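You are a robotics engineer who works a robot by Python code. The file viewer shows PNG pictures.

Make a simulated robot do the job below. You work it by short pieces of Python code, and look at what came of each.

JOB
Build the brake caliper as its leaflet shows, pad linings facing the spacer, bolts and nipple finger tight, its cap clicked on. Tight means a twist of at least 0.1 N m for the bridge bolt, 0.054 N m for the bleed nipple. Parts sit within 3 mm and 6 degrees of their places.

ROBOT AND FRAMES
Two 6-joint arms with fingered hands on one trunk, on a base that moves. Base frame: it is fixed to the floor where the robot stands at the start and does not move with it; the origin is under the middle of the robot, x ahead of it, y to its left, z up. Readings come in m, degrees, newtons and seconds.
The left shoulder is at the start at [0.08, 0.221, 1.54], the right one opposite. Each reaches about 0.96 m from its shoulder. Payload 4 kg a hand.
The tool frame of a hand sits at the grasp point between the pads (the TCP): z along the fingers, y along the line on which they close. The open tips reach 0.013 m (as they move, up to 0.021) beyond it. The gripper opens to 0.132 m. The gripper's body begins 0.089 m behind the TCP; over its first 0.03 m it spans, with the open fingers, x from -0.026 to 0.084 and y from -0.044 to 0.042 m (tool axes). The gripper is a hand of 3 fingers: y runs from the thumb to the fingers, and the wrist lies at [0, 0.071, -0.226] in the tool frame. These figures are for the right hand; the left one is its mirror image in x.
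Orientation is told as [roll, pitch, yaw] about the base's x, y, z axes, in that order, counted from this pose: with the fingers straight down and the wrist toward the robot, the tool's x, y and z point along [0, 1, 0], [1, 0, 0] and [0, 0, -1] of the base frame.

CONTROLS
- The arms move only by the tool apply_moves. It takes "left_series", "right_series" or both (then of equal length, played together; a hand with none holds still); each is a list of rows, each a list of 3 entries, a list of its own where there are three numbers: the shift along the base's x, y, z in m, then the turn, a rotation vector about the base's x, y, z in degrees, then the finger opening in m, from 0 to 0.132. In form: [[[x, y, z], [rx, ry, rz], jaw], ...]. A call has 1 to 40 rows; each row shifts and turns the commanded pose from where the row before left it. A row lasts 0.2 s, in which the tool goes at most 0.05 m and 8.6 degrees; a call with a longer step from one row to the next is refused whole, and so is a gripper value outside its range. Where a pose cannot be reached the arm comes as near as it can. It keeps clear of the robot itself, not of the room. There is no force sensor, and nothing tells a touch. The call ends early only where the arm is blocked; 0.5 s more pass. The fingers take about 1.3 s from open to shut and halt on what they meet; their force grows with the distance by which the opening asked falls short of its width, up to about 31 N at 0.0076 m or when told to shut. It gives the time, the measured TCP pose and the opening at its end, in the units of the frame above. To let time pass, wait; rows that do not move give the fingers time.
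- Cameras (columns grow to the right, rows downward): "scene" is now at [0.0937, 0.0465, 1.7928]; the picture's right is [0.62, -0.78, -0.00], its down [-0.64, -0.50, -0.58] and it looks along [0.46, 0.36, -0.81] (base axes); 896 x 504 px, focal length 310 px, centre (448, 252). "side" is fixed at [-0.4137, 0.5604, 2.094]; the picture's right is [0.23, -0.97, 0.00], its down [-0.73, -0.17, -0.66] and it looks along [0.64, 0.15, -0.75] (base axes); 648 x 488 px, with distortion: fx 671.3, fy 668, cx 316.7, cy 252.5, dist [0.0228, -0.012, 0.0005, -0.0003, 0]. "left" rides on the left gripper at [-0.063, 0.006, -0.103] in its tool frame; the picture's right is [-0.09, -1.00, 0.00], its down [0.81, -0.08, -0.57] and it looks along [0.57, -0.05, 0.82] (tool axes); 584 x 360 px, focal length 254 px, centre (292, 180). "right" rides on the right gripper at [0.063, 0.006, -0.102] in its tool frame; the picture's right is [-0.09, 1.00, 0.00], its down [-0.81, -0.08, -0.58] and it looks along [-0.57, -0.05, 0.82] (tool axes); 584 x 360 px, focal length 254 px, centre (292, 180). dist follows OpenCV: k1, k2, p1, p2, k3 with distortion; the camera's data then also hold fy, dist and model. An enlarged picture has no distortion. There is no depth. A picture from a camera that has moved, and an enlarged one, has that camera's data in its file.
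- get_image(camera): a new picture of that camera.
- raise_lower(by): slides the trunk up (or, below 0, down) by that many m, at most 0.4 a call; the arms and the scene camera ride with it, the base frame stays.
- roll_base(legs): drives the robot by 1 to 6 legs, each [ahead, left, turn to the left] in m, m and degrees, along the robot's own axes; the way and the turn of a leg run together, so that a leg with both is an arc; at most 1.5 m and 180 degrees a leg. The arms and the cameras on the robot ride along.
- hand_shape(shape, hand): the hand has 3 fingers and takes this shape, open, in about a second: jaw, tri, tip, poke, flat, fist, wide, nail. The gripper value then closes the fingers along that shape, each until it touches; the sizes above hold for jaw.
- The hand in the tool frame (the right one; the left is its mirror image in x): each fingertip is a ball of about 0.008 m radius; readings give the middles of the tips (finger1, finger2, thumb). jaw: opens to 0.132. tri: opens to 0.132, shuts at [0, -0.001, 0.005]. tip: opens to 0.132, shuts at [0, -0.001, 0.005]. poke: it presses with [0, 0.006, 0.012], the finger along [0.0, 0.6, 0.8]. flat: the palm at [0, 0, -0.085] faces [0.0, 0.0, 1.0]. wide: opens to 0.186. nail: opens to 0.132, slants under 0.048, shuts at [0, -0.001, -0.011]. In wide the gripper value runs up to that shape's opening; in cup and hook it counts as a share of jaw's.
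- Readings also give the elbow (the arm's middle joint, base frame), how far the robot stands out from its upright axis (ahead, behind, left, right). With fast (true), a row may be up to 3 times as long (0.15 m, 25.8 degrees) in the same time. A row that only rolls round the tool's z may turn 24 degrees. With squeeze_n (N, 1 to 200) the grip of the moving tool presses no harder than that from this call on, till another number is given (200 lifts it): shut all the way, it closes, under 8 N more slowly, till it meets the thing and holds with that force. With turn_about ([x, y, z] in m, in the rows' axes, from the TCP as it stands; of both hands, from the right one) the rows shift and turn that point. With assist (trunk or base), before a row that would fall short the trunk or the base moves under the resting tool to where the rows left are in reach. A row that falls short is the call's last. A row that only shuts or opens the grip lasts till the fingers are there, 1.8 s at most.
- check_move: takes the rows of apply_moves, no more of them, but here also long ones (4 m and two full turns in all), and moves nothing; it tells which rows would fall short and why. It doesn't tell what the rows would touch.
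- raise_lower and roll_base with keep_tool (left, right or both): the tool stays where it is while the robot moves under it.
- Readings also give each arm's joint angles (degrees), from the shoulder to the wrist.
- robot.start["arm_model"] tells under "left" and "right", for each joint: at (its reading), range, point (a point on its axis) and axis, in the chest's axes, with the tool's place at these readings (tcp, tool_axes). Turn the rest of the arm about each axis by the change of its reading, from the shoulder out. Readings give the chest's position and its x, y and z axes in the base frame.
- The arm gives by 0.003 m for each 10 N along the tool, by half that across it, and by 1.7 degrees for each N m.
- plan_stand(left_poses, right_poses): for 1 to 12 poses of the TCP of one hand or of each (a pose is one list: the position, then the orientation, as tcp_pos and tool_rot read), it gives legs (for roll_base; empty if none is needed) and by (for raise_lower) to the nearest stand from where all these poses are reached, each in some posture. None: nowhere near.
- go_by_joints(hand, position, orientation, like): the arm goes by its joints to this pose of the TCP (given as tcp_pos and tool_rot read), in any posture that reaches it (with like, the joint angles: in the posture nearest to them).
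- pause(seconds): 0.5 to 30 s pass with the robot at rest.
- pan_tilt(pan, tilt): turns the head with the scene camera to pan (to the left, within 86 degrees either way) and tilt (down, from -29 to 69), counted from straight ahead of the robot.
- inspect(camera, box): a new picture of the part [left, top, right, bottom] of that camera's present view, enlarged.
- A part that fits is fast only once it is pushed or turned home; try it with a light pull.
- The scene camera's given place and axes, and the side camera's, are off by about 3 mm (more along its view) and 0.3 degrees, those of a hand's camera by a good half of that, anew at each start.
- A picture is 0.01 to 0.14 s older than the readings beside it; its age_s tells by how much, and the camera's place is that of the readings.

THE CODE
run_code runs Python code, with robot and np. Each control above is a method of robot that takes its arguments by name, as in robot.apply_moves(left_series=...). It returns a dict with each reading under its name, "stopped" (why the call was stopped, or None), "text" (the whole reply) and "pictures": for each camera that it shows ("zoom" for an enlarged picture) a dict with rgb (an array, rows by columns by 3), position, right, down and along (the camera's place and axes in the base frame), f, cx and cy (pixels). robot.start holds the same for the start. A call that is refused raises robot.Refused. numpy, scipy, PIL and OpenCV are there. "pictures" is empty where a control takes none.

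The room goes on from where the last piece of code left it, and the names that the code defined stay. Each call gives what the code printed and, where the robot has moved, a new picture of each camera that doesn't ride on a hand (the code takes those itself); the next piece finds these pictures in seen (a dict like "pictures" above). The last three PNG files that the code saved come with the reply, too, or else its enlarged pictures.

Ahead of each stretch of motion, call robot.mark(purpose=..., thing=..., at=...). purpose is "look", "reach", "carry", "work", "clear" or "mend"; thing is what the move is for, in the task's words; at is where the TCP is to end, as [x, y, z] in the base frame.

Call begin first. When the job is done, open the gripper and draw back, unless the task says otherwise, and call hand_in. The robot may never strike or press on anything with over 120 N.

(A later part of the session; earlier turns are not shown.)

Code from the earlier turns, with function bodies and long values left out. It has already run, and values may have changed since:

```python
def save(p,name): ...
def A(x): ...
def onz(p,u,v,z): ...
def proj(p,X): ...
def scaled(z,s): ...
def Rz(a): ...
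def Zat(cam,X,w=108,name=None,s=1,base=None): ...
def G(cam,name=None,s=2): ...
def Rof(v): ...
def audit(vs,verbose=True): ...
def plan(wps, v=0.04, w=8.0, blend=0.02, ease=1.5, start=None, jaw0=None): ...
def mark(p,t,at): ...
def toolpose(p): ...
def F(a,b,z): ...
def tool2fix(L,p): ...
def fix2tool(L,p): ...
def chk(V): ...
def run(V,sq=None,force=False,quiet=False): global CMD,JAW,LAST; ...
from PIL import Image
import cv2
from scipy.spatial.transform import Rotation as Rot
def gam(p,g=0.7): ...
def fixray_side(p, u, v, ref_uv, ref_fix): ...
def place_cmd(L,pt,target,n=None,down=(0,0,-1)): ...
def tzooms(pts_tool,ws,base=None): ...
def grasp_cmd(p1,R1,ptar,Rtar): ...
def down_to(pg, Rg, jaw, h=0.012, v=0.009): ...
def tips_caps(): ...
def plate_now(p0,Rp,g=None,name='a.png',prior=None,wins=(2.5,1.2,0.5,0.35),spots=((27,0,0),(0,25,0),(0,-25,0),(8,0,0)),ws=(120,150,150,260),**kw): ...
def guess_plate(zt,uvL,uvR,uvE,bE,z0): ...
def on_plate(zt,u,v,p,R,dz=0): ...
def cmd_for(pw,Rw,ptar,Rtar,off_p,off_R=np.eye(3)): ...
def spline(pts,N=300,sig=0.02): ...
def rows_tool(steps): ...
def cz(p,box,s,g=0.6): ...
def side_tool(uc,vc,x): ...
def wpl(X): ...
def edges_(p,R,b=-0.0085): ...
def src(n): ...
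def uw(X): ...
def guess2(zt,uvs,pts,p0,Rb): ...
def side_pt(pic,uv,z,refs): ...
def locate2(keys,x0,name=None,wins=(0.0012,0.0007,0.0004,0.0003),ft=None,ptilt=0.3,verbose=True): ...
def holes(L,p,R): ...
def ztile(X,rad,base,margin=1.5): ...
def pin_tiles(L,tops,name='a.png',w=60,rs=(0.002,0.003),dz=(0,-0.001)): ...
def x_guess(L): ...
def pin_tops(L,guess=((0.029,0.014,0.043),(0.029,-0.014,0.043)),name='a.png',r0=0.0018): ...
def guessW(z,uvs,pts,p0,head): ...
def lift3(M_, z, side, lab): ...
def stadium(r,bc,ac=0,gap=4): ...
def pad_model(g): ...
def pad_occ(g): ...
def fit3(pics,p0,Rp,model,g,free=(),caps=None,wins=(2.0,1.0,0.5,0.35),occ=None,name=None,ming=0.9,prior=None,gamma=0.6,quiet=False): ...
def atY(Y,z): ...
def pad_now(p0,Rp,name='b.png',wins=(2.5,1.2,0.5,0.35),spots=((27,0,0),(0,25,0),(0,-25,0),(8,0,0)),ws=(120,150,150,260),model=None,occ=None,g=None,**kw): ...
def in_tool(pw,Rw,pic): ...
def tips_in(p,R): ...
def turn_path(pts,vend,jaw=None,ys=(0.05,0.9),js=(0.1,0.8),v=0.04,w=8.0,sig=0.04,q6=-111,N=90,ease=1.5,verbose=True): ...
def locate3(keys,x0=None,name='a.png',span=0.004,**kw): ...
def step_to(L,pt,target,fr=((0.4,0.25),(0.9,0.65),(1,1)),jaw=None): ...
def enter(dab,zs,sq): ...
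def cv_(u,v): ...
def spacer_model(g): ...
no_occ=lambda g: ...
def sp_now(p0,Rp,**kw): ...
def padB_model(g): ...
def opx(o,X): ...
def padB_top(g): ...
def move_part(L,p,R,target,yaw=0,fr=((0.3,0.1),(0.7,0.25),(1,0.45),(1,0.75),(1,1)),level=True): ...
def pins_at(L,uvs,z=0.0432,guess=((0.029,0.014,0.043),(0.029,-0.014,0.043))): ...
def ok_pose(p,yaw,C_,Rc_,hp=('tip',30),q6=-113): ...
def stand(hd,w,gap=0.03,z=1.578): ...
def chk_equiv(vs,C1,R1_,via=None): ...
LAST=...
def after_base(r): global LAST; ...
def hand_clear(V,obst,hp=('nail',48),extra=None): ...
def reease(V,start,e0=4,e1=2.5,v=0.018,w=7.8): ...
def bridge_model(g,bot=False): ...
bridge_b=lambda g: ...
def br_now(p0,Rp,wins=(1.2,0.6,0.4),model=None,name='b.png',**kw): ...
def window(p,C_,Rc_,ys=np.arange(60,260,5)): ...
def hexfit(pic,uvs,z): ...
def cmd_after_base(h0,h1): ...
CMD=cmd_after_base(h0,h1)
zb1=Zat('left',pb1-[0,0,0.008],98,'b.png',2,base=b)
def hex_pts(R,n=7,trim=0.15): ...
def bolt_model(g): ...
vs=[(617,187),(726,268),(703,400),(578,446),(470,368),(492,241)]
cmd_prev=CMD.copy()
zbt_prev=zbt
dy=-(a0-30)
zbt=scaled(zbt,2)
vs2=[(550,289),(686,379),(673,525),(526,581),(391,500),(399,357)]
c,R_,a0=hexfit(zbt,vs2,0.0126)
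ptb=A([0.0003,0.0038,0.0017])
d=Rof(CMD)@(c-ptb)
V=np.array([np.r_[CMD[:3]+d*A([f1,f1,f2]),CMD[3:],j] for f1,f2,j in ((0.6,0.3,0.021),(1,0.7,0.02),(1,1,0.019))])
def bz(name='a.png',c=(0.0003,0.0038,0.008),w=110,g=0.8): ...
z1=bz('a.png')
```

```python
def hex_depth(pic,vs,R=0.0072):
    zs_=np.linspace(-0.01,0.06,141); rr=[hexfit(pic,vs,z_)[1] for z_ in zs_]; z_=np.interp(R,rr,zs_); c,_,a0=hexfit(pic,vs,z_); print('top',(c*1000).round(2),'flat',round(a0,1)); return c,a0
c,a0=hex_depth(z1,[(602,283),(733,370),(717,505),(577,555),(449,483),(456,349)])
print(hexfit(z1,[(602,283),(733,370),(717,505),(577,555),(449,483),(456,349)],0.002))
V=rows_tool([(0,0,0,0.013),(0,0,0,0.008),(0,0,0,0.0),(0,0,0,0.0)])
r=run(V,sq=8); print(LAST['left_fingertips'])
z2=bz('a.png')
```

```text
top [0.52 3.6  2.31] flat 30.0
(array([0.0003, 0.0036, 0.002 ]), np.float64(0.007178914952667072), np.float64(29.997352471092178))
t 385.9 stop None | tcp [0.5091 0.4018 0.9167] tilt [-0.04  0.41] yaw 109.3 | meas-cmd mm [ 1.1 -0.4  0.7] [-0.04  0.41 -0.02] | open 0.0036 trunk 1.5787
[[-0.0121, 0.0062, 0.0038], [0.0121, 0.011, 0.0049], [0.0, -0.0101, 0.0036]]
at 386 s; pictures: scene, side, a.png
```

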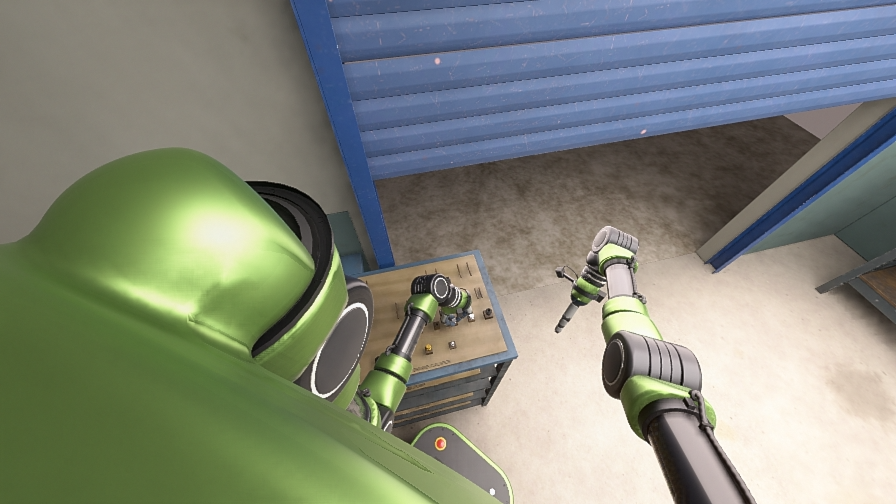

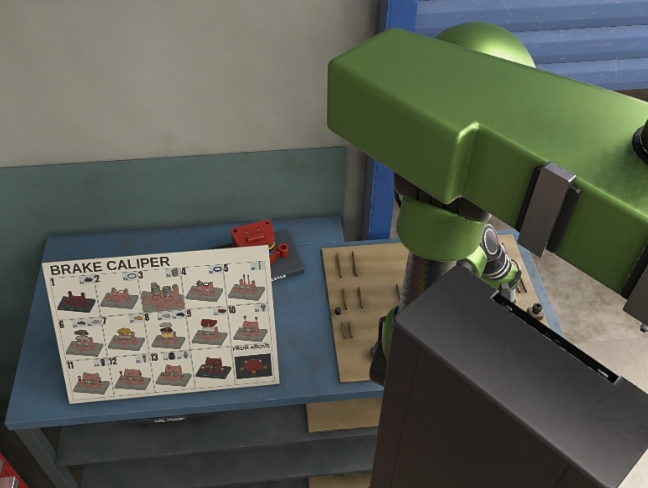

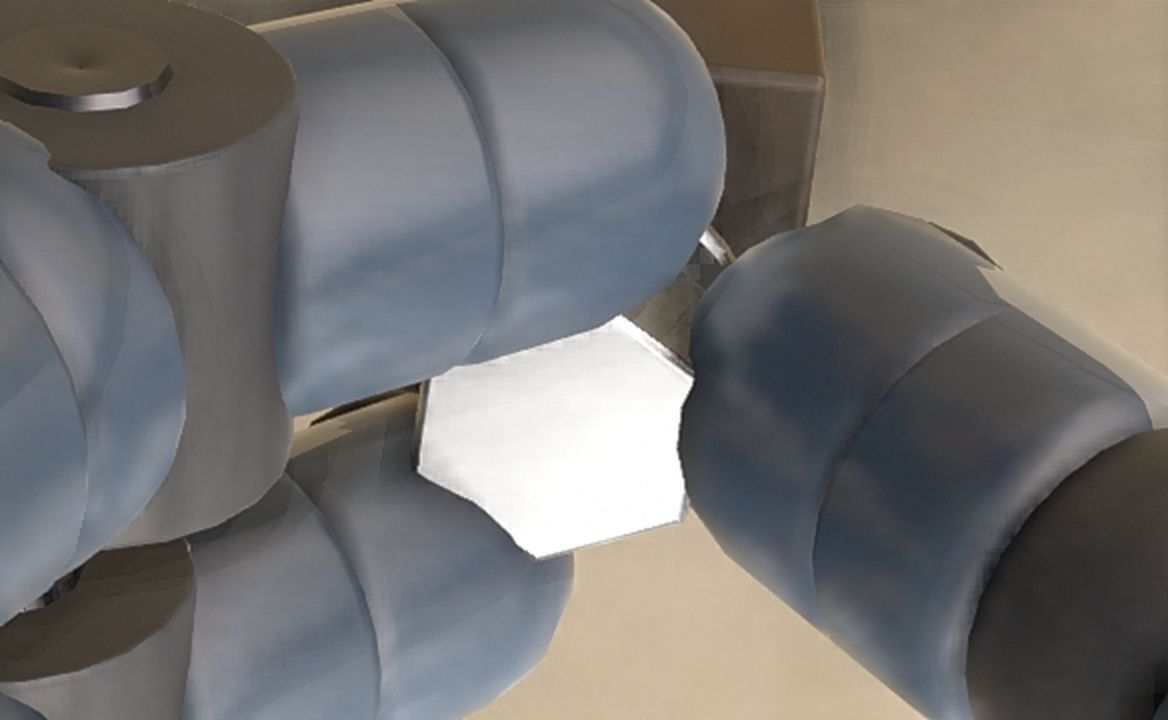

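```python
mark('carry','bridge bolt',F(0.039,0.038,0.063))
V=np.array([np.r_[CMD[:3]+[0,0,z/1000],CMD[3:],0.0] for z in (2,6,12,20,28,33)])
r=run(V,sq=8); print(LAST['left_fingertips'])
z3=bz('a.png')
pT,RT=toolpose(G('left'))
zsc=Zat('scene',pT+RT@A([0,0.005,0.015])+[0,0,0.008],60,'b.png',1.2)
zrr=G('right','c.png',2)
```

```text
t 387.8 stop None | tcp [0.5098 0.4007 0.9503] tilt [-0.07  0.5 ] yaw 109.3 | meas-cmd mm [ 1.8 -1.5  1.3] [-0.07  0.5  -0.02] | open 0.0038 trunk 1.5787
[[-0.0121, 0.0062, 0.0038], [0.0121, 0.0101, 0.0054], [-0.0001, -0.0101, 0.0028]]
at 388 s; pictures: scene, side, a.png, b.png, c.png
```

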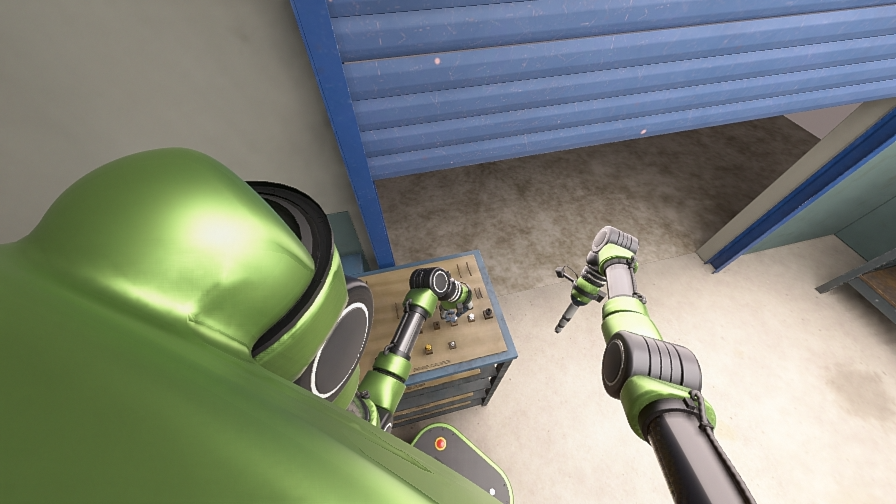

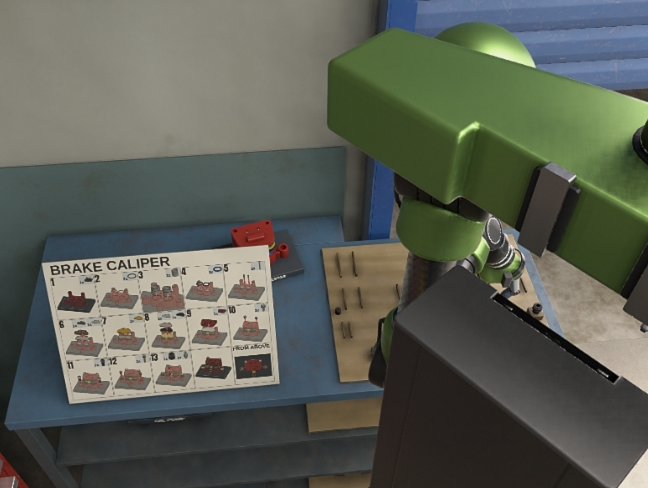

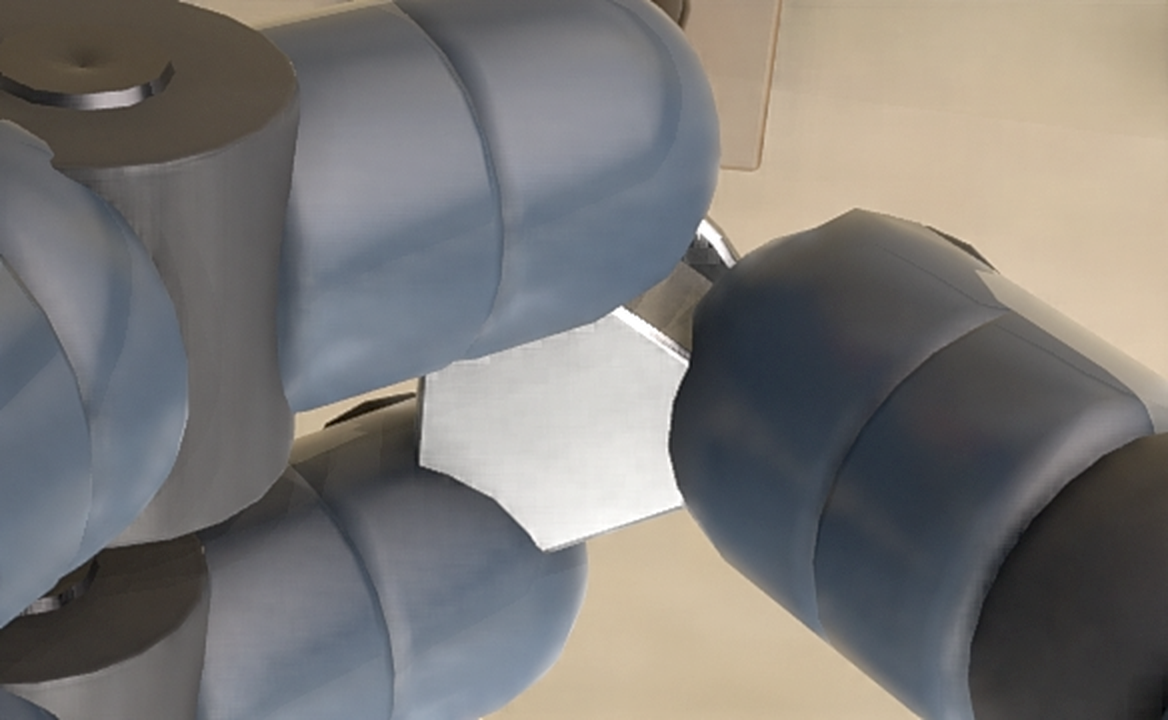

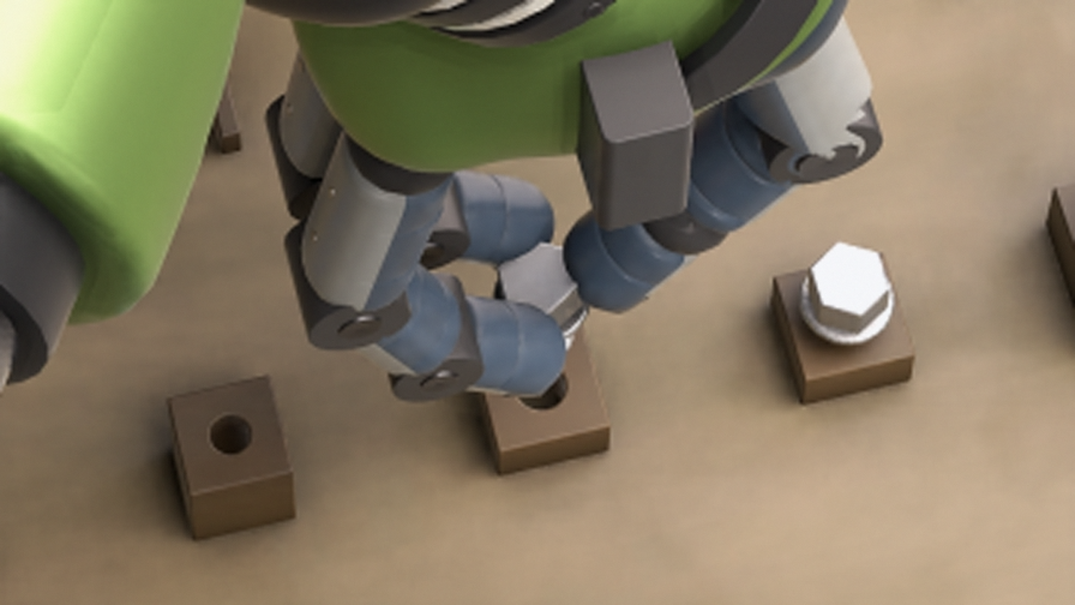

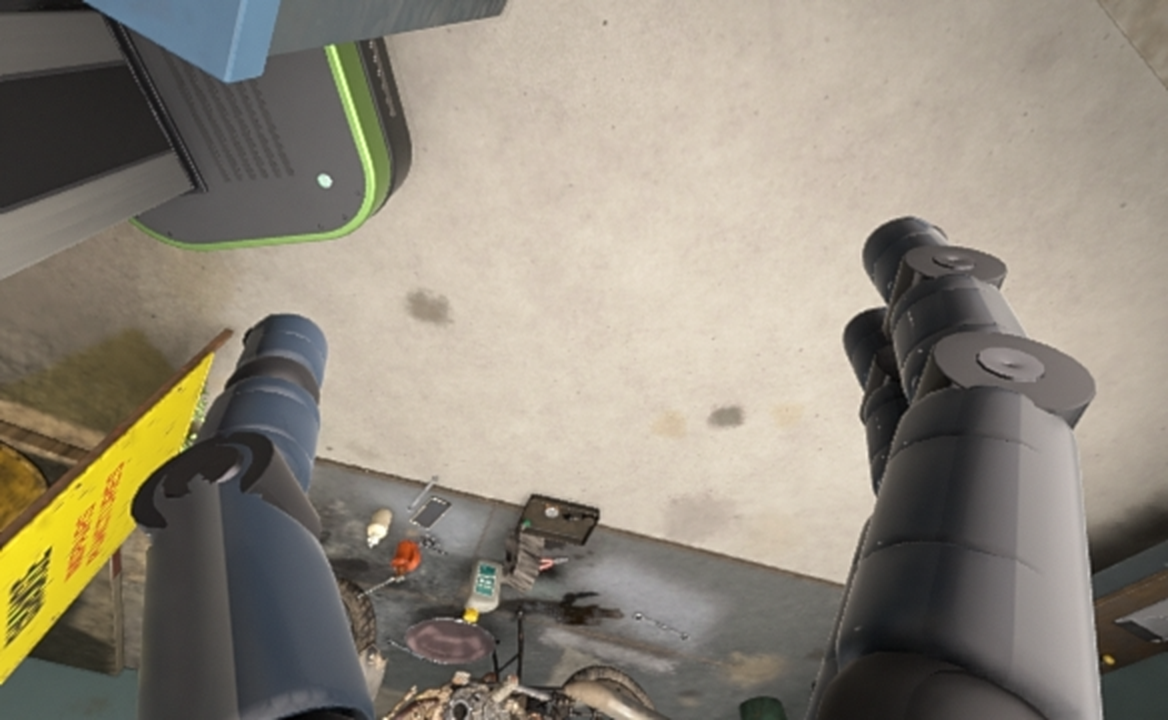

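```python
tipb=A([0.0003,0.0044,0.0293])
yaw0=215; Rc3=Rof(np.r_[0,0,0,0,0,yaw0]); pc=F(0.039,0.038,0.0454+0.007)-Rc3@tipb-A([0.001,0.0,0.0])
V=plan([(0.53,0.52,0.99,130,0,0,0),(0.545,0.78,1.025,180,0,0,0),(pc[0],pc[1]-0.03,pc[2]+0.008,212,0,0,0),(*pc,yaw0,0,0,0)],v=0.035,w=7,blend=0.05,ease=2.5)
print(len(V),audit(V),chk(V))
r=run(V,sq=8); print(LAST['left_fingertips'])
b=G('left','c.png',2); z4=bz('a.png')
zs1=Zat('side',F(0.039,0.038,0.06)+[0,0,0.006],60,'b.png',1.6)
```

```text
20 {'joint': (12.829, 19), 'elbow': (75.581, 19), 'leaf': (0.039, 19), 'camleaf': (0.122, 12), 'post': (0.104, 7), 'wall': (0.062, 19)} ok
t 392.8 stop None | tcp [0.5663 0.9856 1.0102] tilt [-0.06  0.08] yaw 214.9 | meas-cmd mm [ 0.6 -0.8 -0.4] [-0.06  0.08 -0.1 ] | open 0.0017 trunk 1.5777
[[-0.0116, 0.0068, 0.0055], [0.0121, 0.0101, 0.0054], [0.0006, -0.0094, 0.004]]
at 393 s; pictures: scene, side, c.png, a.png, b.png
```

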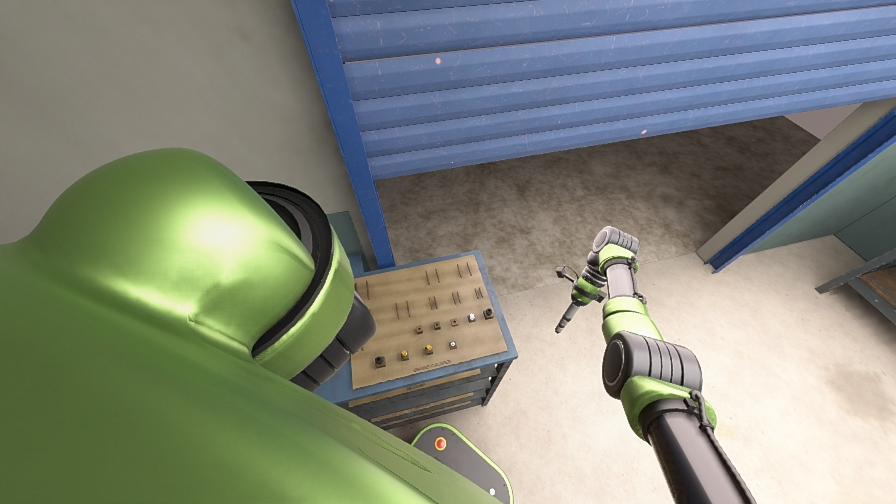

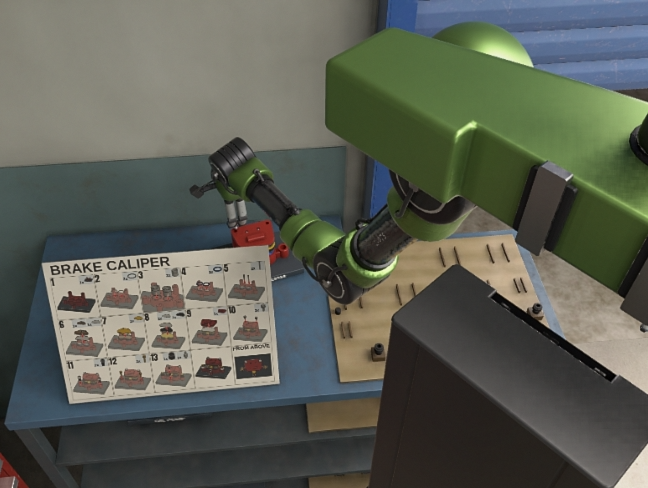

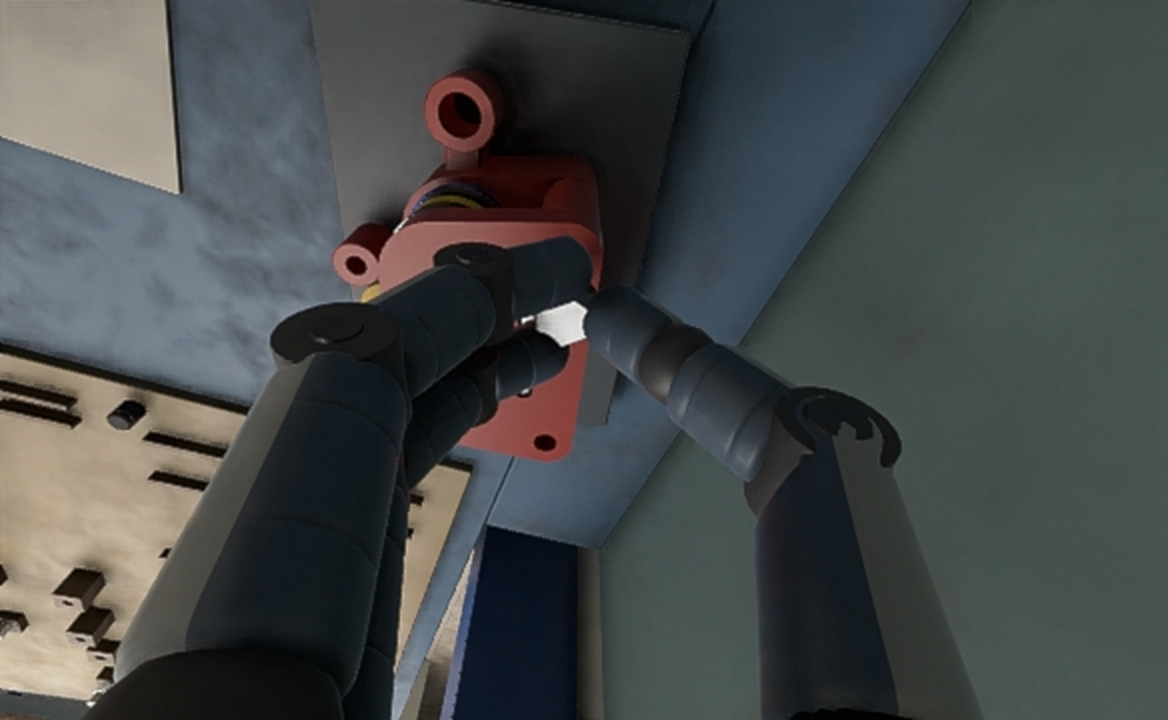

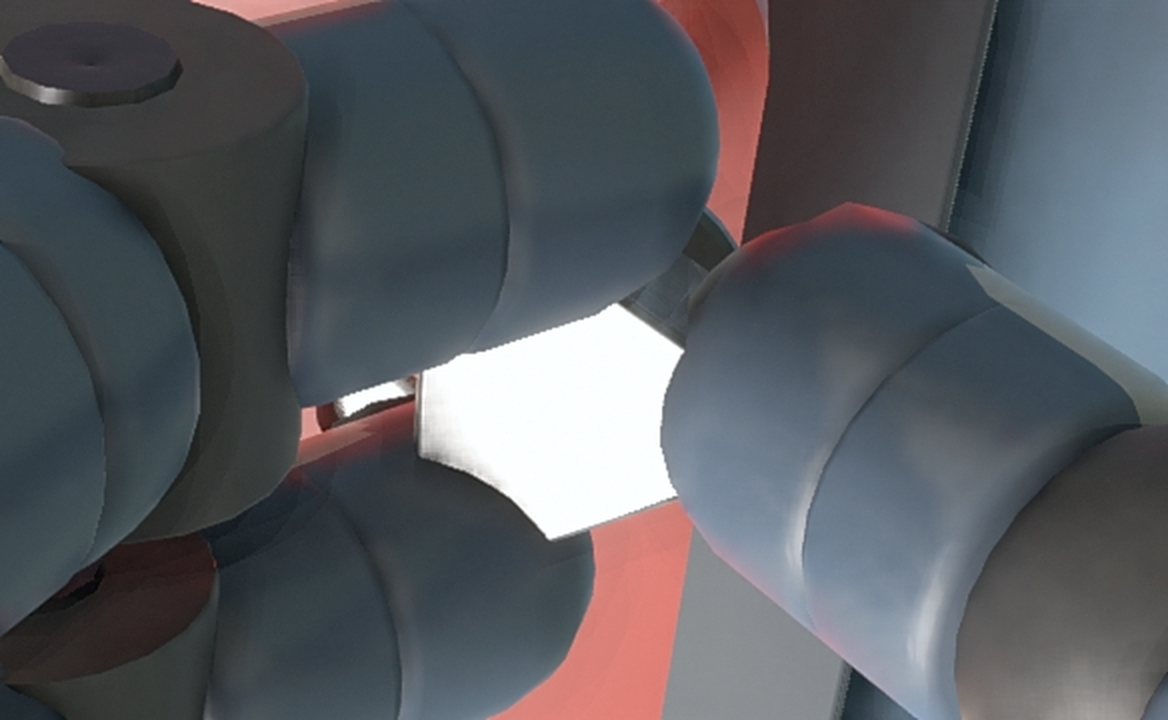

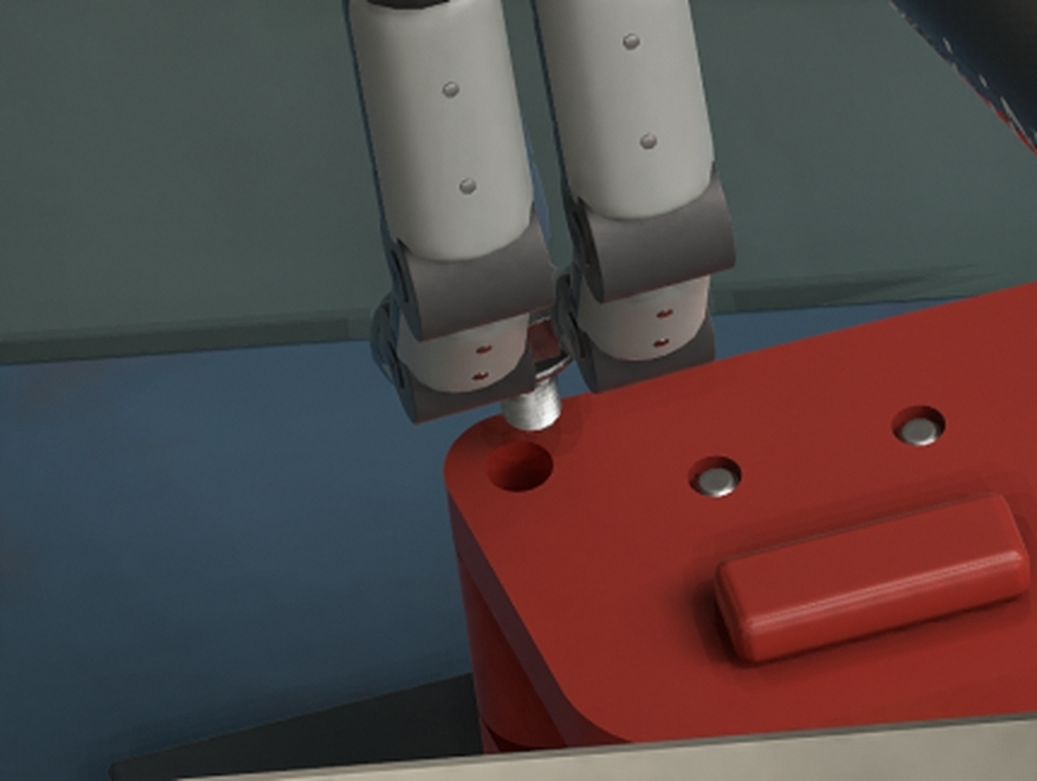

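```python
L=locate3(['nip','earL','nipO','earLO'],None,name=None)
p6,R6=br_now(fix2tool(L,[0,0,0.0445]),L['R'].T@Rot.from_rotvec([0,-0.02,0]).as_matrix(),wins=(1.5,1.0,0.6,0.4),name='a.png'); holes(L,p6,R6)
print('hole in tool (bridge fit)',((p6+R6@A([0.039,0.038,0]))*1000).round(2),'(body fit)',(fix2tool(L,[0.039,0.038,0.0454])*1000).round(2))
for z_ in (0.003,0.004,0.005): 
    a_=onz(z4,549,540,z_); b_=onz(z4,420,455,z_); print(z_,(a_*1000).round(2),(b_*1000).round(2),np.linalg.norm(a_-b_))
zs2=Zat('side',F(0.039,0.038,0.052)+[0,0,0.006],30,'b.png',1.8); print(proj(zs2,F(0.039,0.038,0.0454)))
```

```text
fix [ 0.5487  0.9314  0.9291 -0.3354  0.1926 32.3222] 
 tool in fixture mm [43.76 35.9  81.67] [  0.18  -0.16 182.48] {'nip': (120, 120, 4.36), 'earL': (120, 120, 7.35), 'nipO': (110, 119, np.float64(8.9)), 'earLO': (99, 99, np.float64(11.39))}
part at [33.97 45.28 36.65] a [ 0.0425 -0.9989 -0.0175] up [ 0.0002  0.0176 -0.9998] n 270 inl 214 med 0.052 g [18.8  24.15  1.88  9.97  4.45  3.53 12.  ]
hole in fixture [29.07 14.14 45.43]
hole in fixture [ 29.1  -13.86  45.31]
origin [ 0.09  0.12 44.78] yaw 0.04 up [-0.0203 -0.0041  0.9998]
hole in tool (bridge fit) [-2.34  4.71 35.93] (body fit) [-2.19  4.77 36.26]
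0.003 [7.34 4.99 3.  ] [ 3.19 11.24  3.  ] 0.007499497782582899
0.004 [8.   4.98 4.  ] [ 3.82 11.29  4.  ] 0.007570247761663871
0.005 [8.67 4.97 5.  ] [ 4.44 11.34  5.  ] 0.007640997740744844
[595.4927 549.4667]
at 393 s; pictures: a.png, b.png
```

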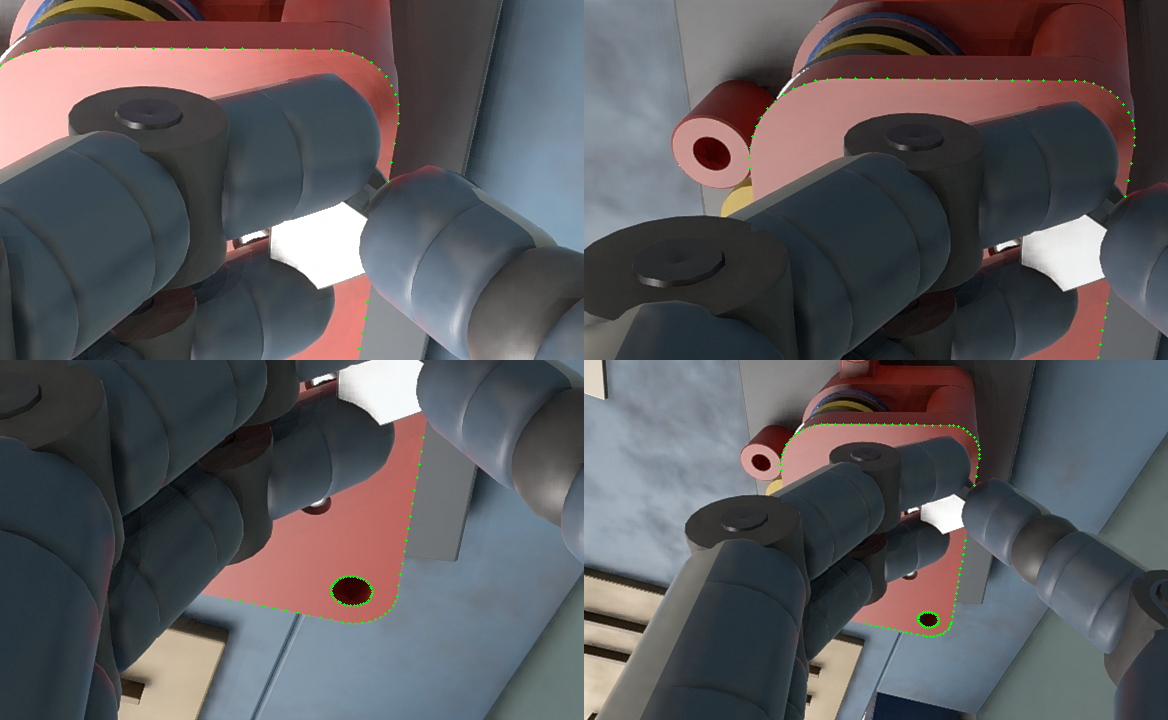

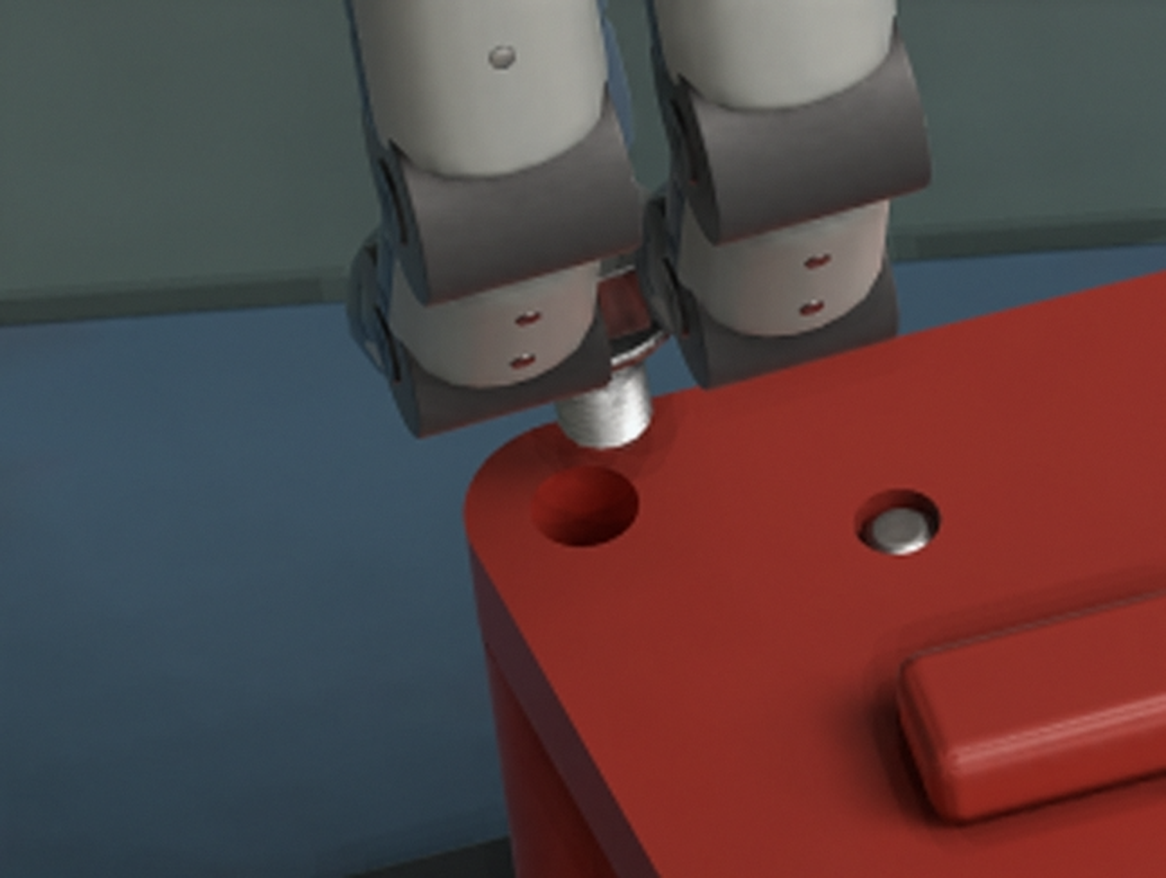

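```python
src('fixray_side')
o,rr=fixray_side(zs2,604,411,(585,506),(0.039,0.038,0.0455))
for z_ in (0.051,0.053,0.055,0.057): print((o+rr*(z_-o[2])/rr[2])*1000)
print('tip by hand',tool2fix(L,A([0.0003,0.0049,0.0292]))*1000,'head',tool2fix(L,A([0.0003,0.0049,0.0035]))*1000)
# predicted outline for the upright bolt
im=zs2['rgb'].copy(); offp=A([585,506])-proj(zs2,F(0.039,0.038,0.0455))
def draw_fix(im,pic,c,r,off,col=(0,255,0),n=40):
    for t_ in np.linspace(0,2*np.pi,n):
        u,v=proj(pic,F(*(A(c)+[r*np.cos(t_),r*np.sin(t_),0])))+off; cv2.circle(im,(int(round(u)),int(round(v))),1,col,-1)
for zz_,r_ in ((0.0292,0.004),(0.0115,0.0085),(0.0133,0.0085),(0.0035,0.0065)): draw_fix(im,zs2,tool2fix(L,A([0.0003,0.0049,zz_])),r_,offp)
draw_fix(im,zs2,(0.039,0.038,0.0455),0.00445,offp)
Image.fromarray(cv2.resize(im[200:600,420:820],None,fx=2.2,fy=2.2)).save('a.png')
```

```text
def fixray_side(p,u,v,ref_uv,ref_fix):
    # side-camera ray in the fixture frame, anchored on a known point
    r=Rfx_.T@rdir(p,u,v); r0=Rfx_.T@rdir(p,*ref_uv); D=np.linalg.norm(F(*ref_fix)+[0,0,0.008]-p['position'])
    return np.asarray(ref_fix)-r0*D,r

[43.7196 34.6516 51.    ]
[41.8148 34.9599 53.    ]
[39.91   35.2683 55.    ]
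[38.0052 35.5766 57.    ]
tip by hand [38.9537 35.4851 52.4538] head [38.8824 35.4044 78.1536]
at 393 s; pictures: a.png
```

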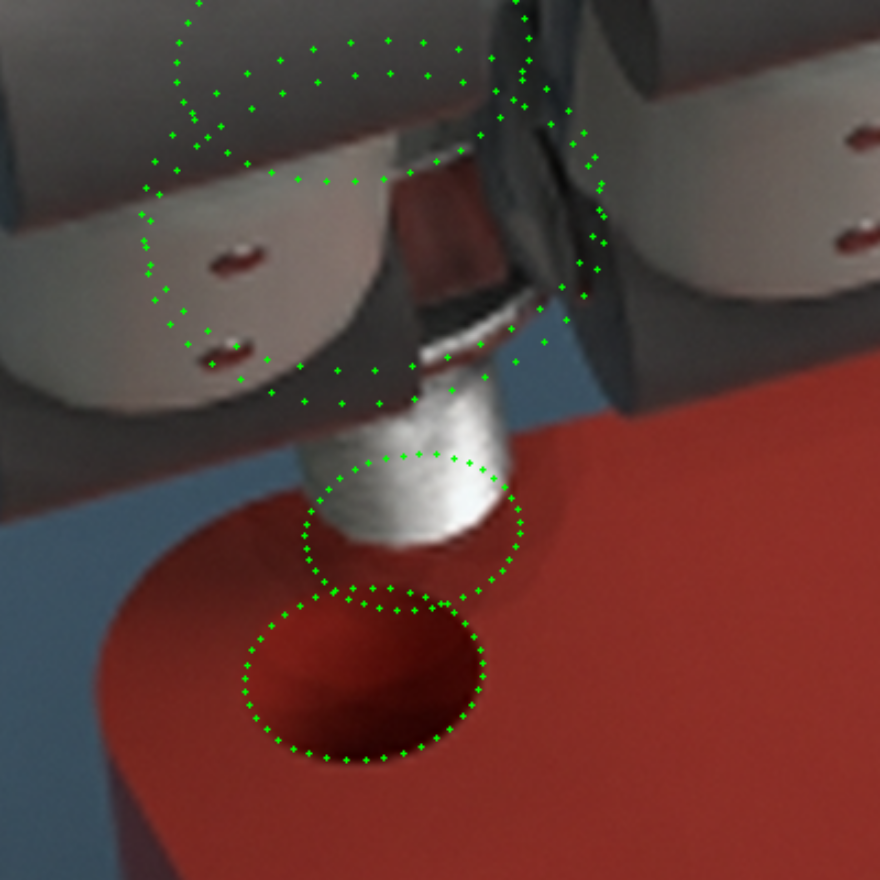

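```python
tipb=A([0.0004,0.0031,0.0285]); nb=(tipb-A([0.0003,0.0049,0.0035])); nb/=np.linalg.norm(nb)
pc,Rc3,Rf2,o2=place_cmd(L,tipb,[0.0391,0.0381,0.0472],n=nb)
V=down_to(pc,Rc3,0.0,h=0.002,v=0.004); print(V.round(4))
r=run(V,sq=8); print(LAST['left_fingertips'])
z5=bz('a.png'); zs3=Zat('side',F(0.039,0.038,0.052)+[0,0,0.006],30,'b.png',1.8)
```

```text
[[  0.5654   0.9872   1.0093  -0.7491   1.1012 215.       0.    ]
 [  0.5647   0.9887   1.0059  -2.408    3.5397 215.       0.    ]
 [  0.5646   0.9889   1.0043  -2.408    3.5397 215.       0.    ]]
t 393.7 stop None | tcp [0.5656 0.9878 1.0058] tilt [-2.38  3.58] yaw 214.9 | meas-cmd mm [ 1.  -1.1  1.5] [ 0.03  0.04 -0.1 ] | open 0.0017 trunk 1.5777
[[-0.0116, 0.0068, 0.0055], [0.0121, 0.0101, 0.0054], [0.0006, -0.0094, 0.004]]
at 394 s; pictures: scene, side, a.png, b.png
```

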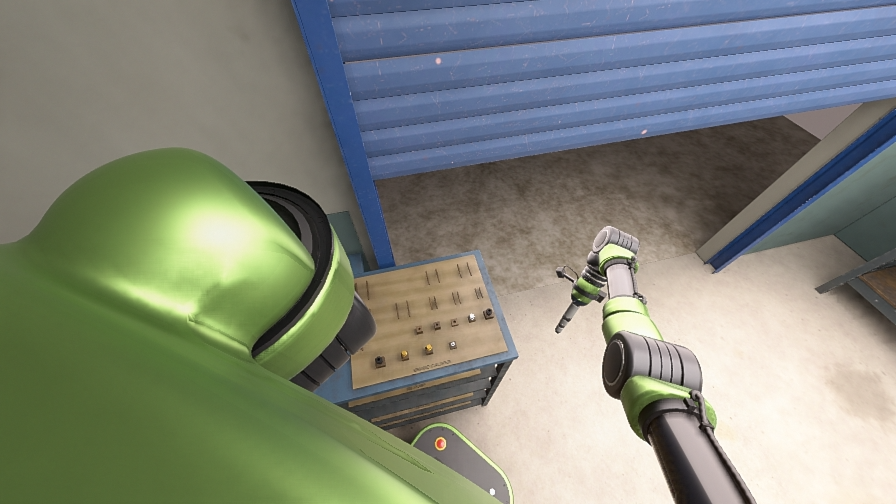

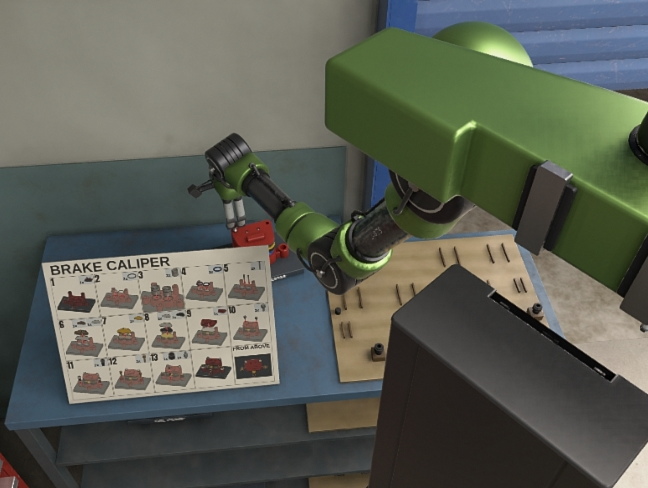

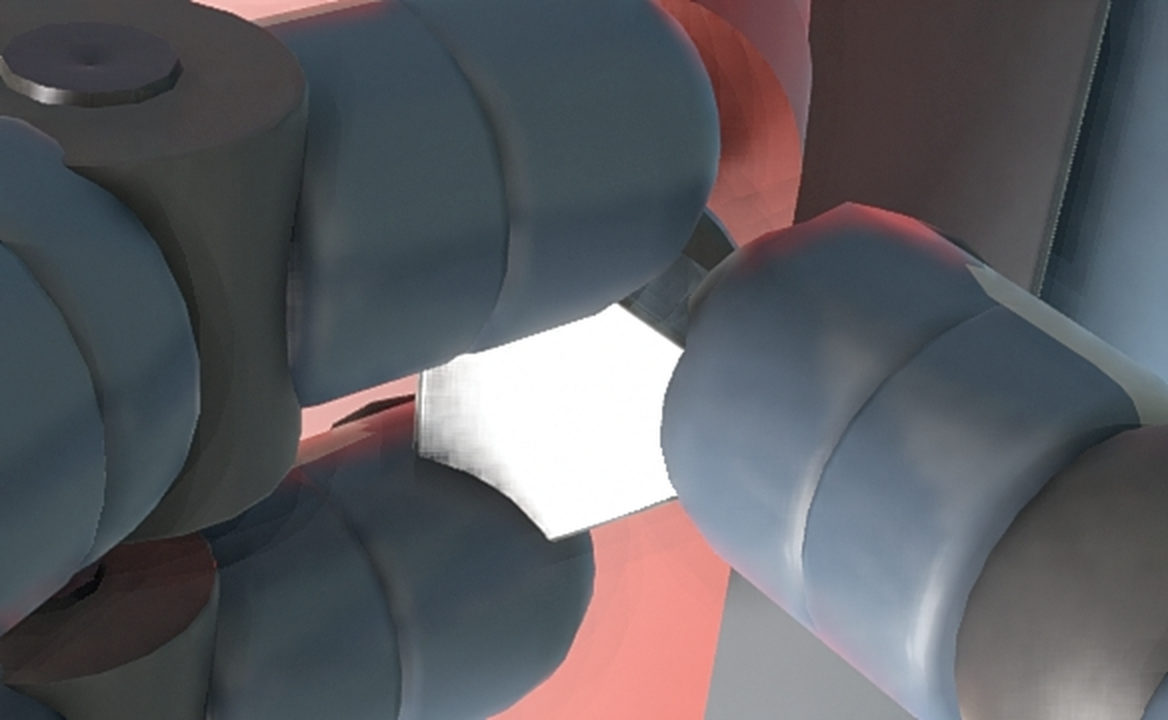

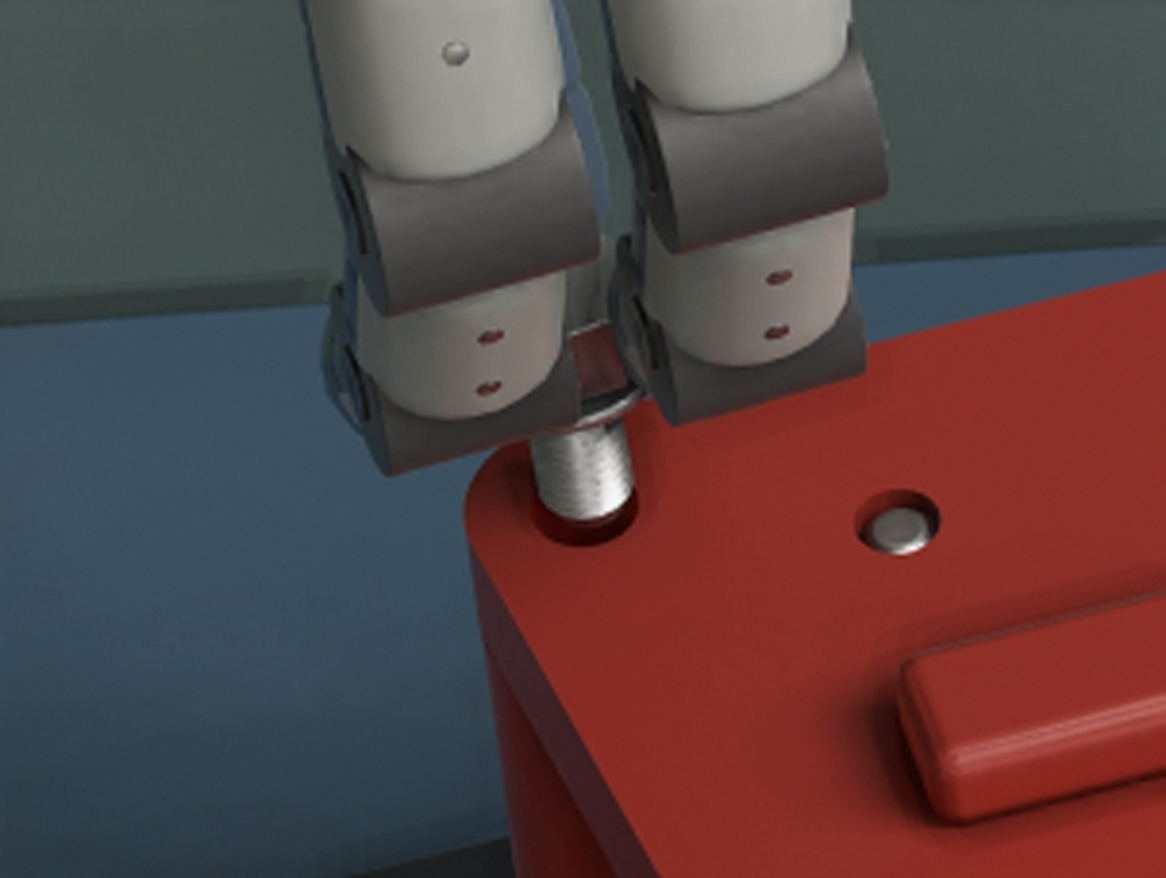

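```python
r=enter((0.0,0.2),[1.0,2.2,3.6,5.5,8,10.5,12.5],8); print(LAST['left_fingertips'])
z6=bz('a.png'); zs3=Zat('side',F(0.039,0.038,0.052)+[0,0,0.006],30,'b.png',1.8)
L=locate3(['nip','earL','nipO','earLO'],x_guess(L),name=None); print('tip',tool2fix(L,tipb)*1000,'top',tool2fix(L,A([0.0003,0.0049,0.0035]))*1000)
```

```text
t 395.6 stop None | tcp [0.5657 0.9888 0.9923] tilt [-2.3   3.64] yaw 214.99 | meas-cmd mm [ 1.2 -0.3  0.5] [ 0.11  0.1  -0.01] | open 0.0017 trunk 1.5777
[[-0.0116, 0.0068, 0.0055], [0.0121, 0.0101, 0.0054], [0.0006, -0.0094, 0.004]]
fix [ 0.5492  0.9304  0.9291 -0.2746  0.3081 32.3392] 
 tool in fixture mm [43.66 38.44 62.81] [  0.02   4.   182.47] {'nip': (100, 105, 4.36), 'earL': (120, 120, 7.35), 'nipO': (58, 76, np.float64(8.91)), 'earLO': (94, 94, np.float64(11.39))}
tip [38.5959 37.9183 34.5936] top [38.5421 37.9315 59.6584]
at 396 s; pictures: scene, side, a.png, b.png
```

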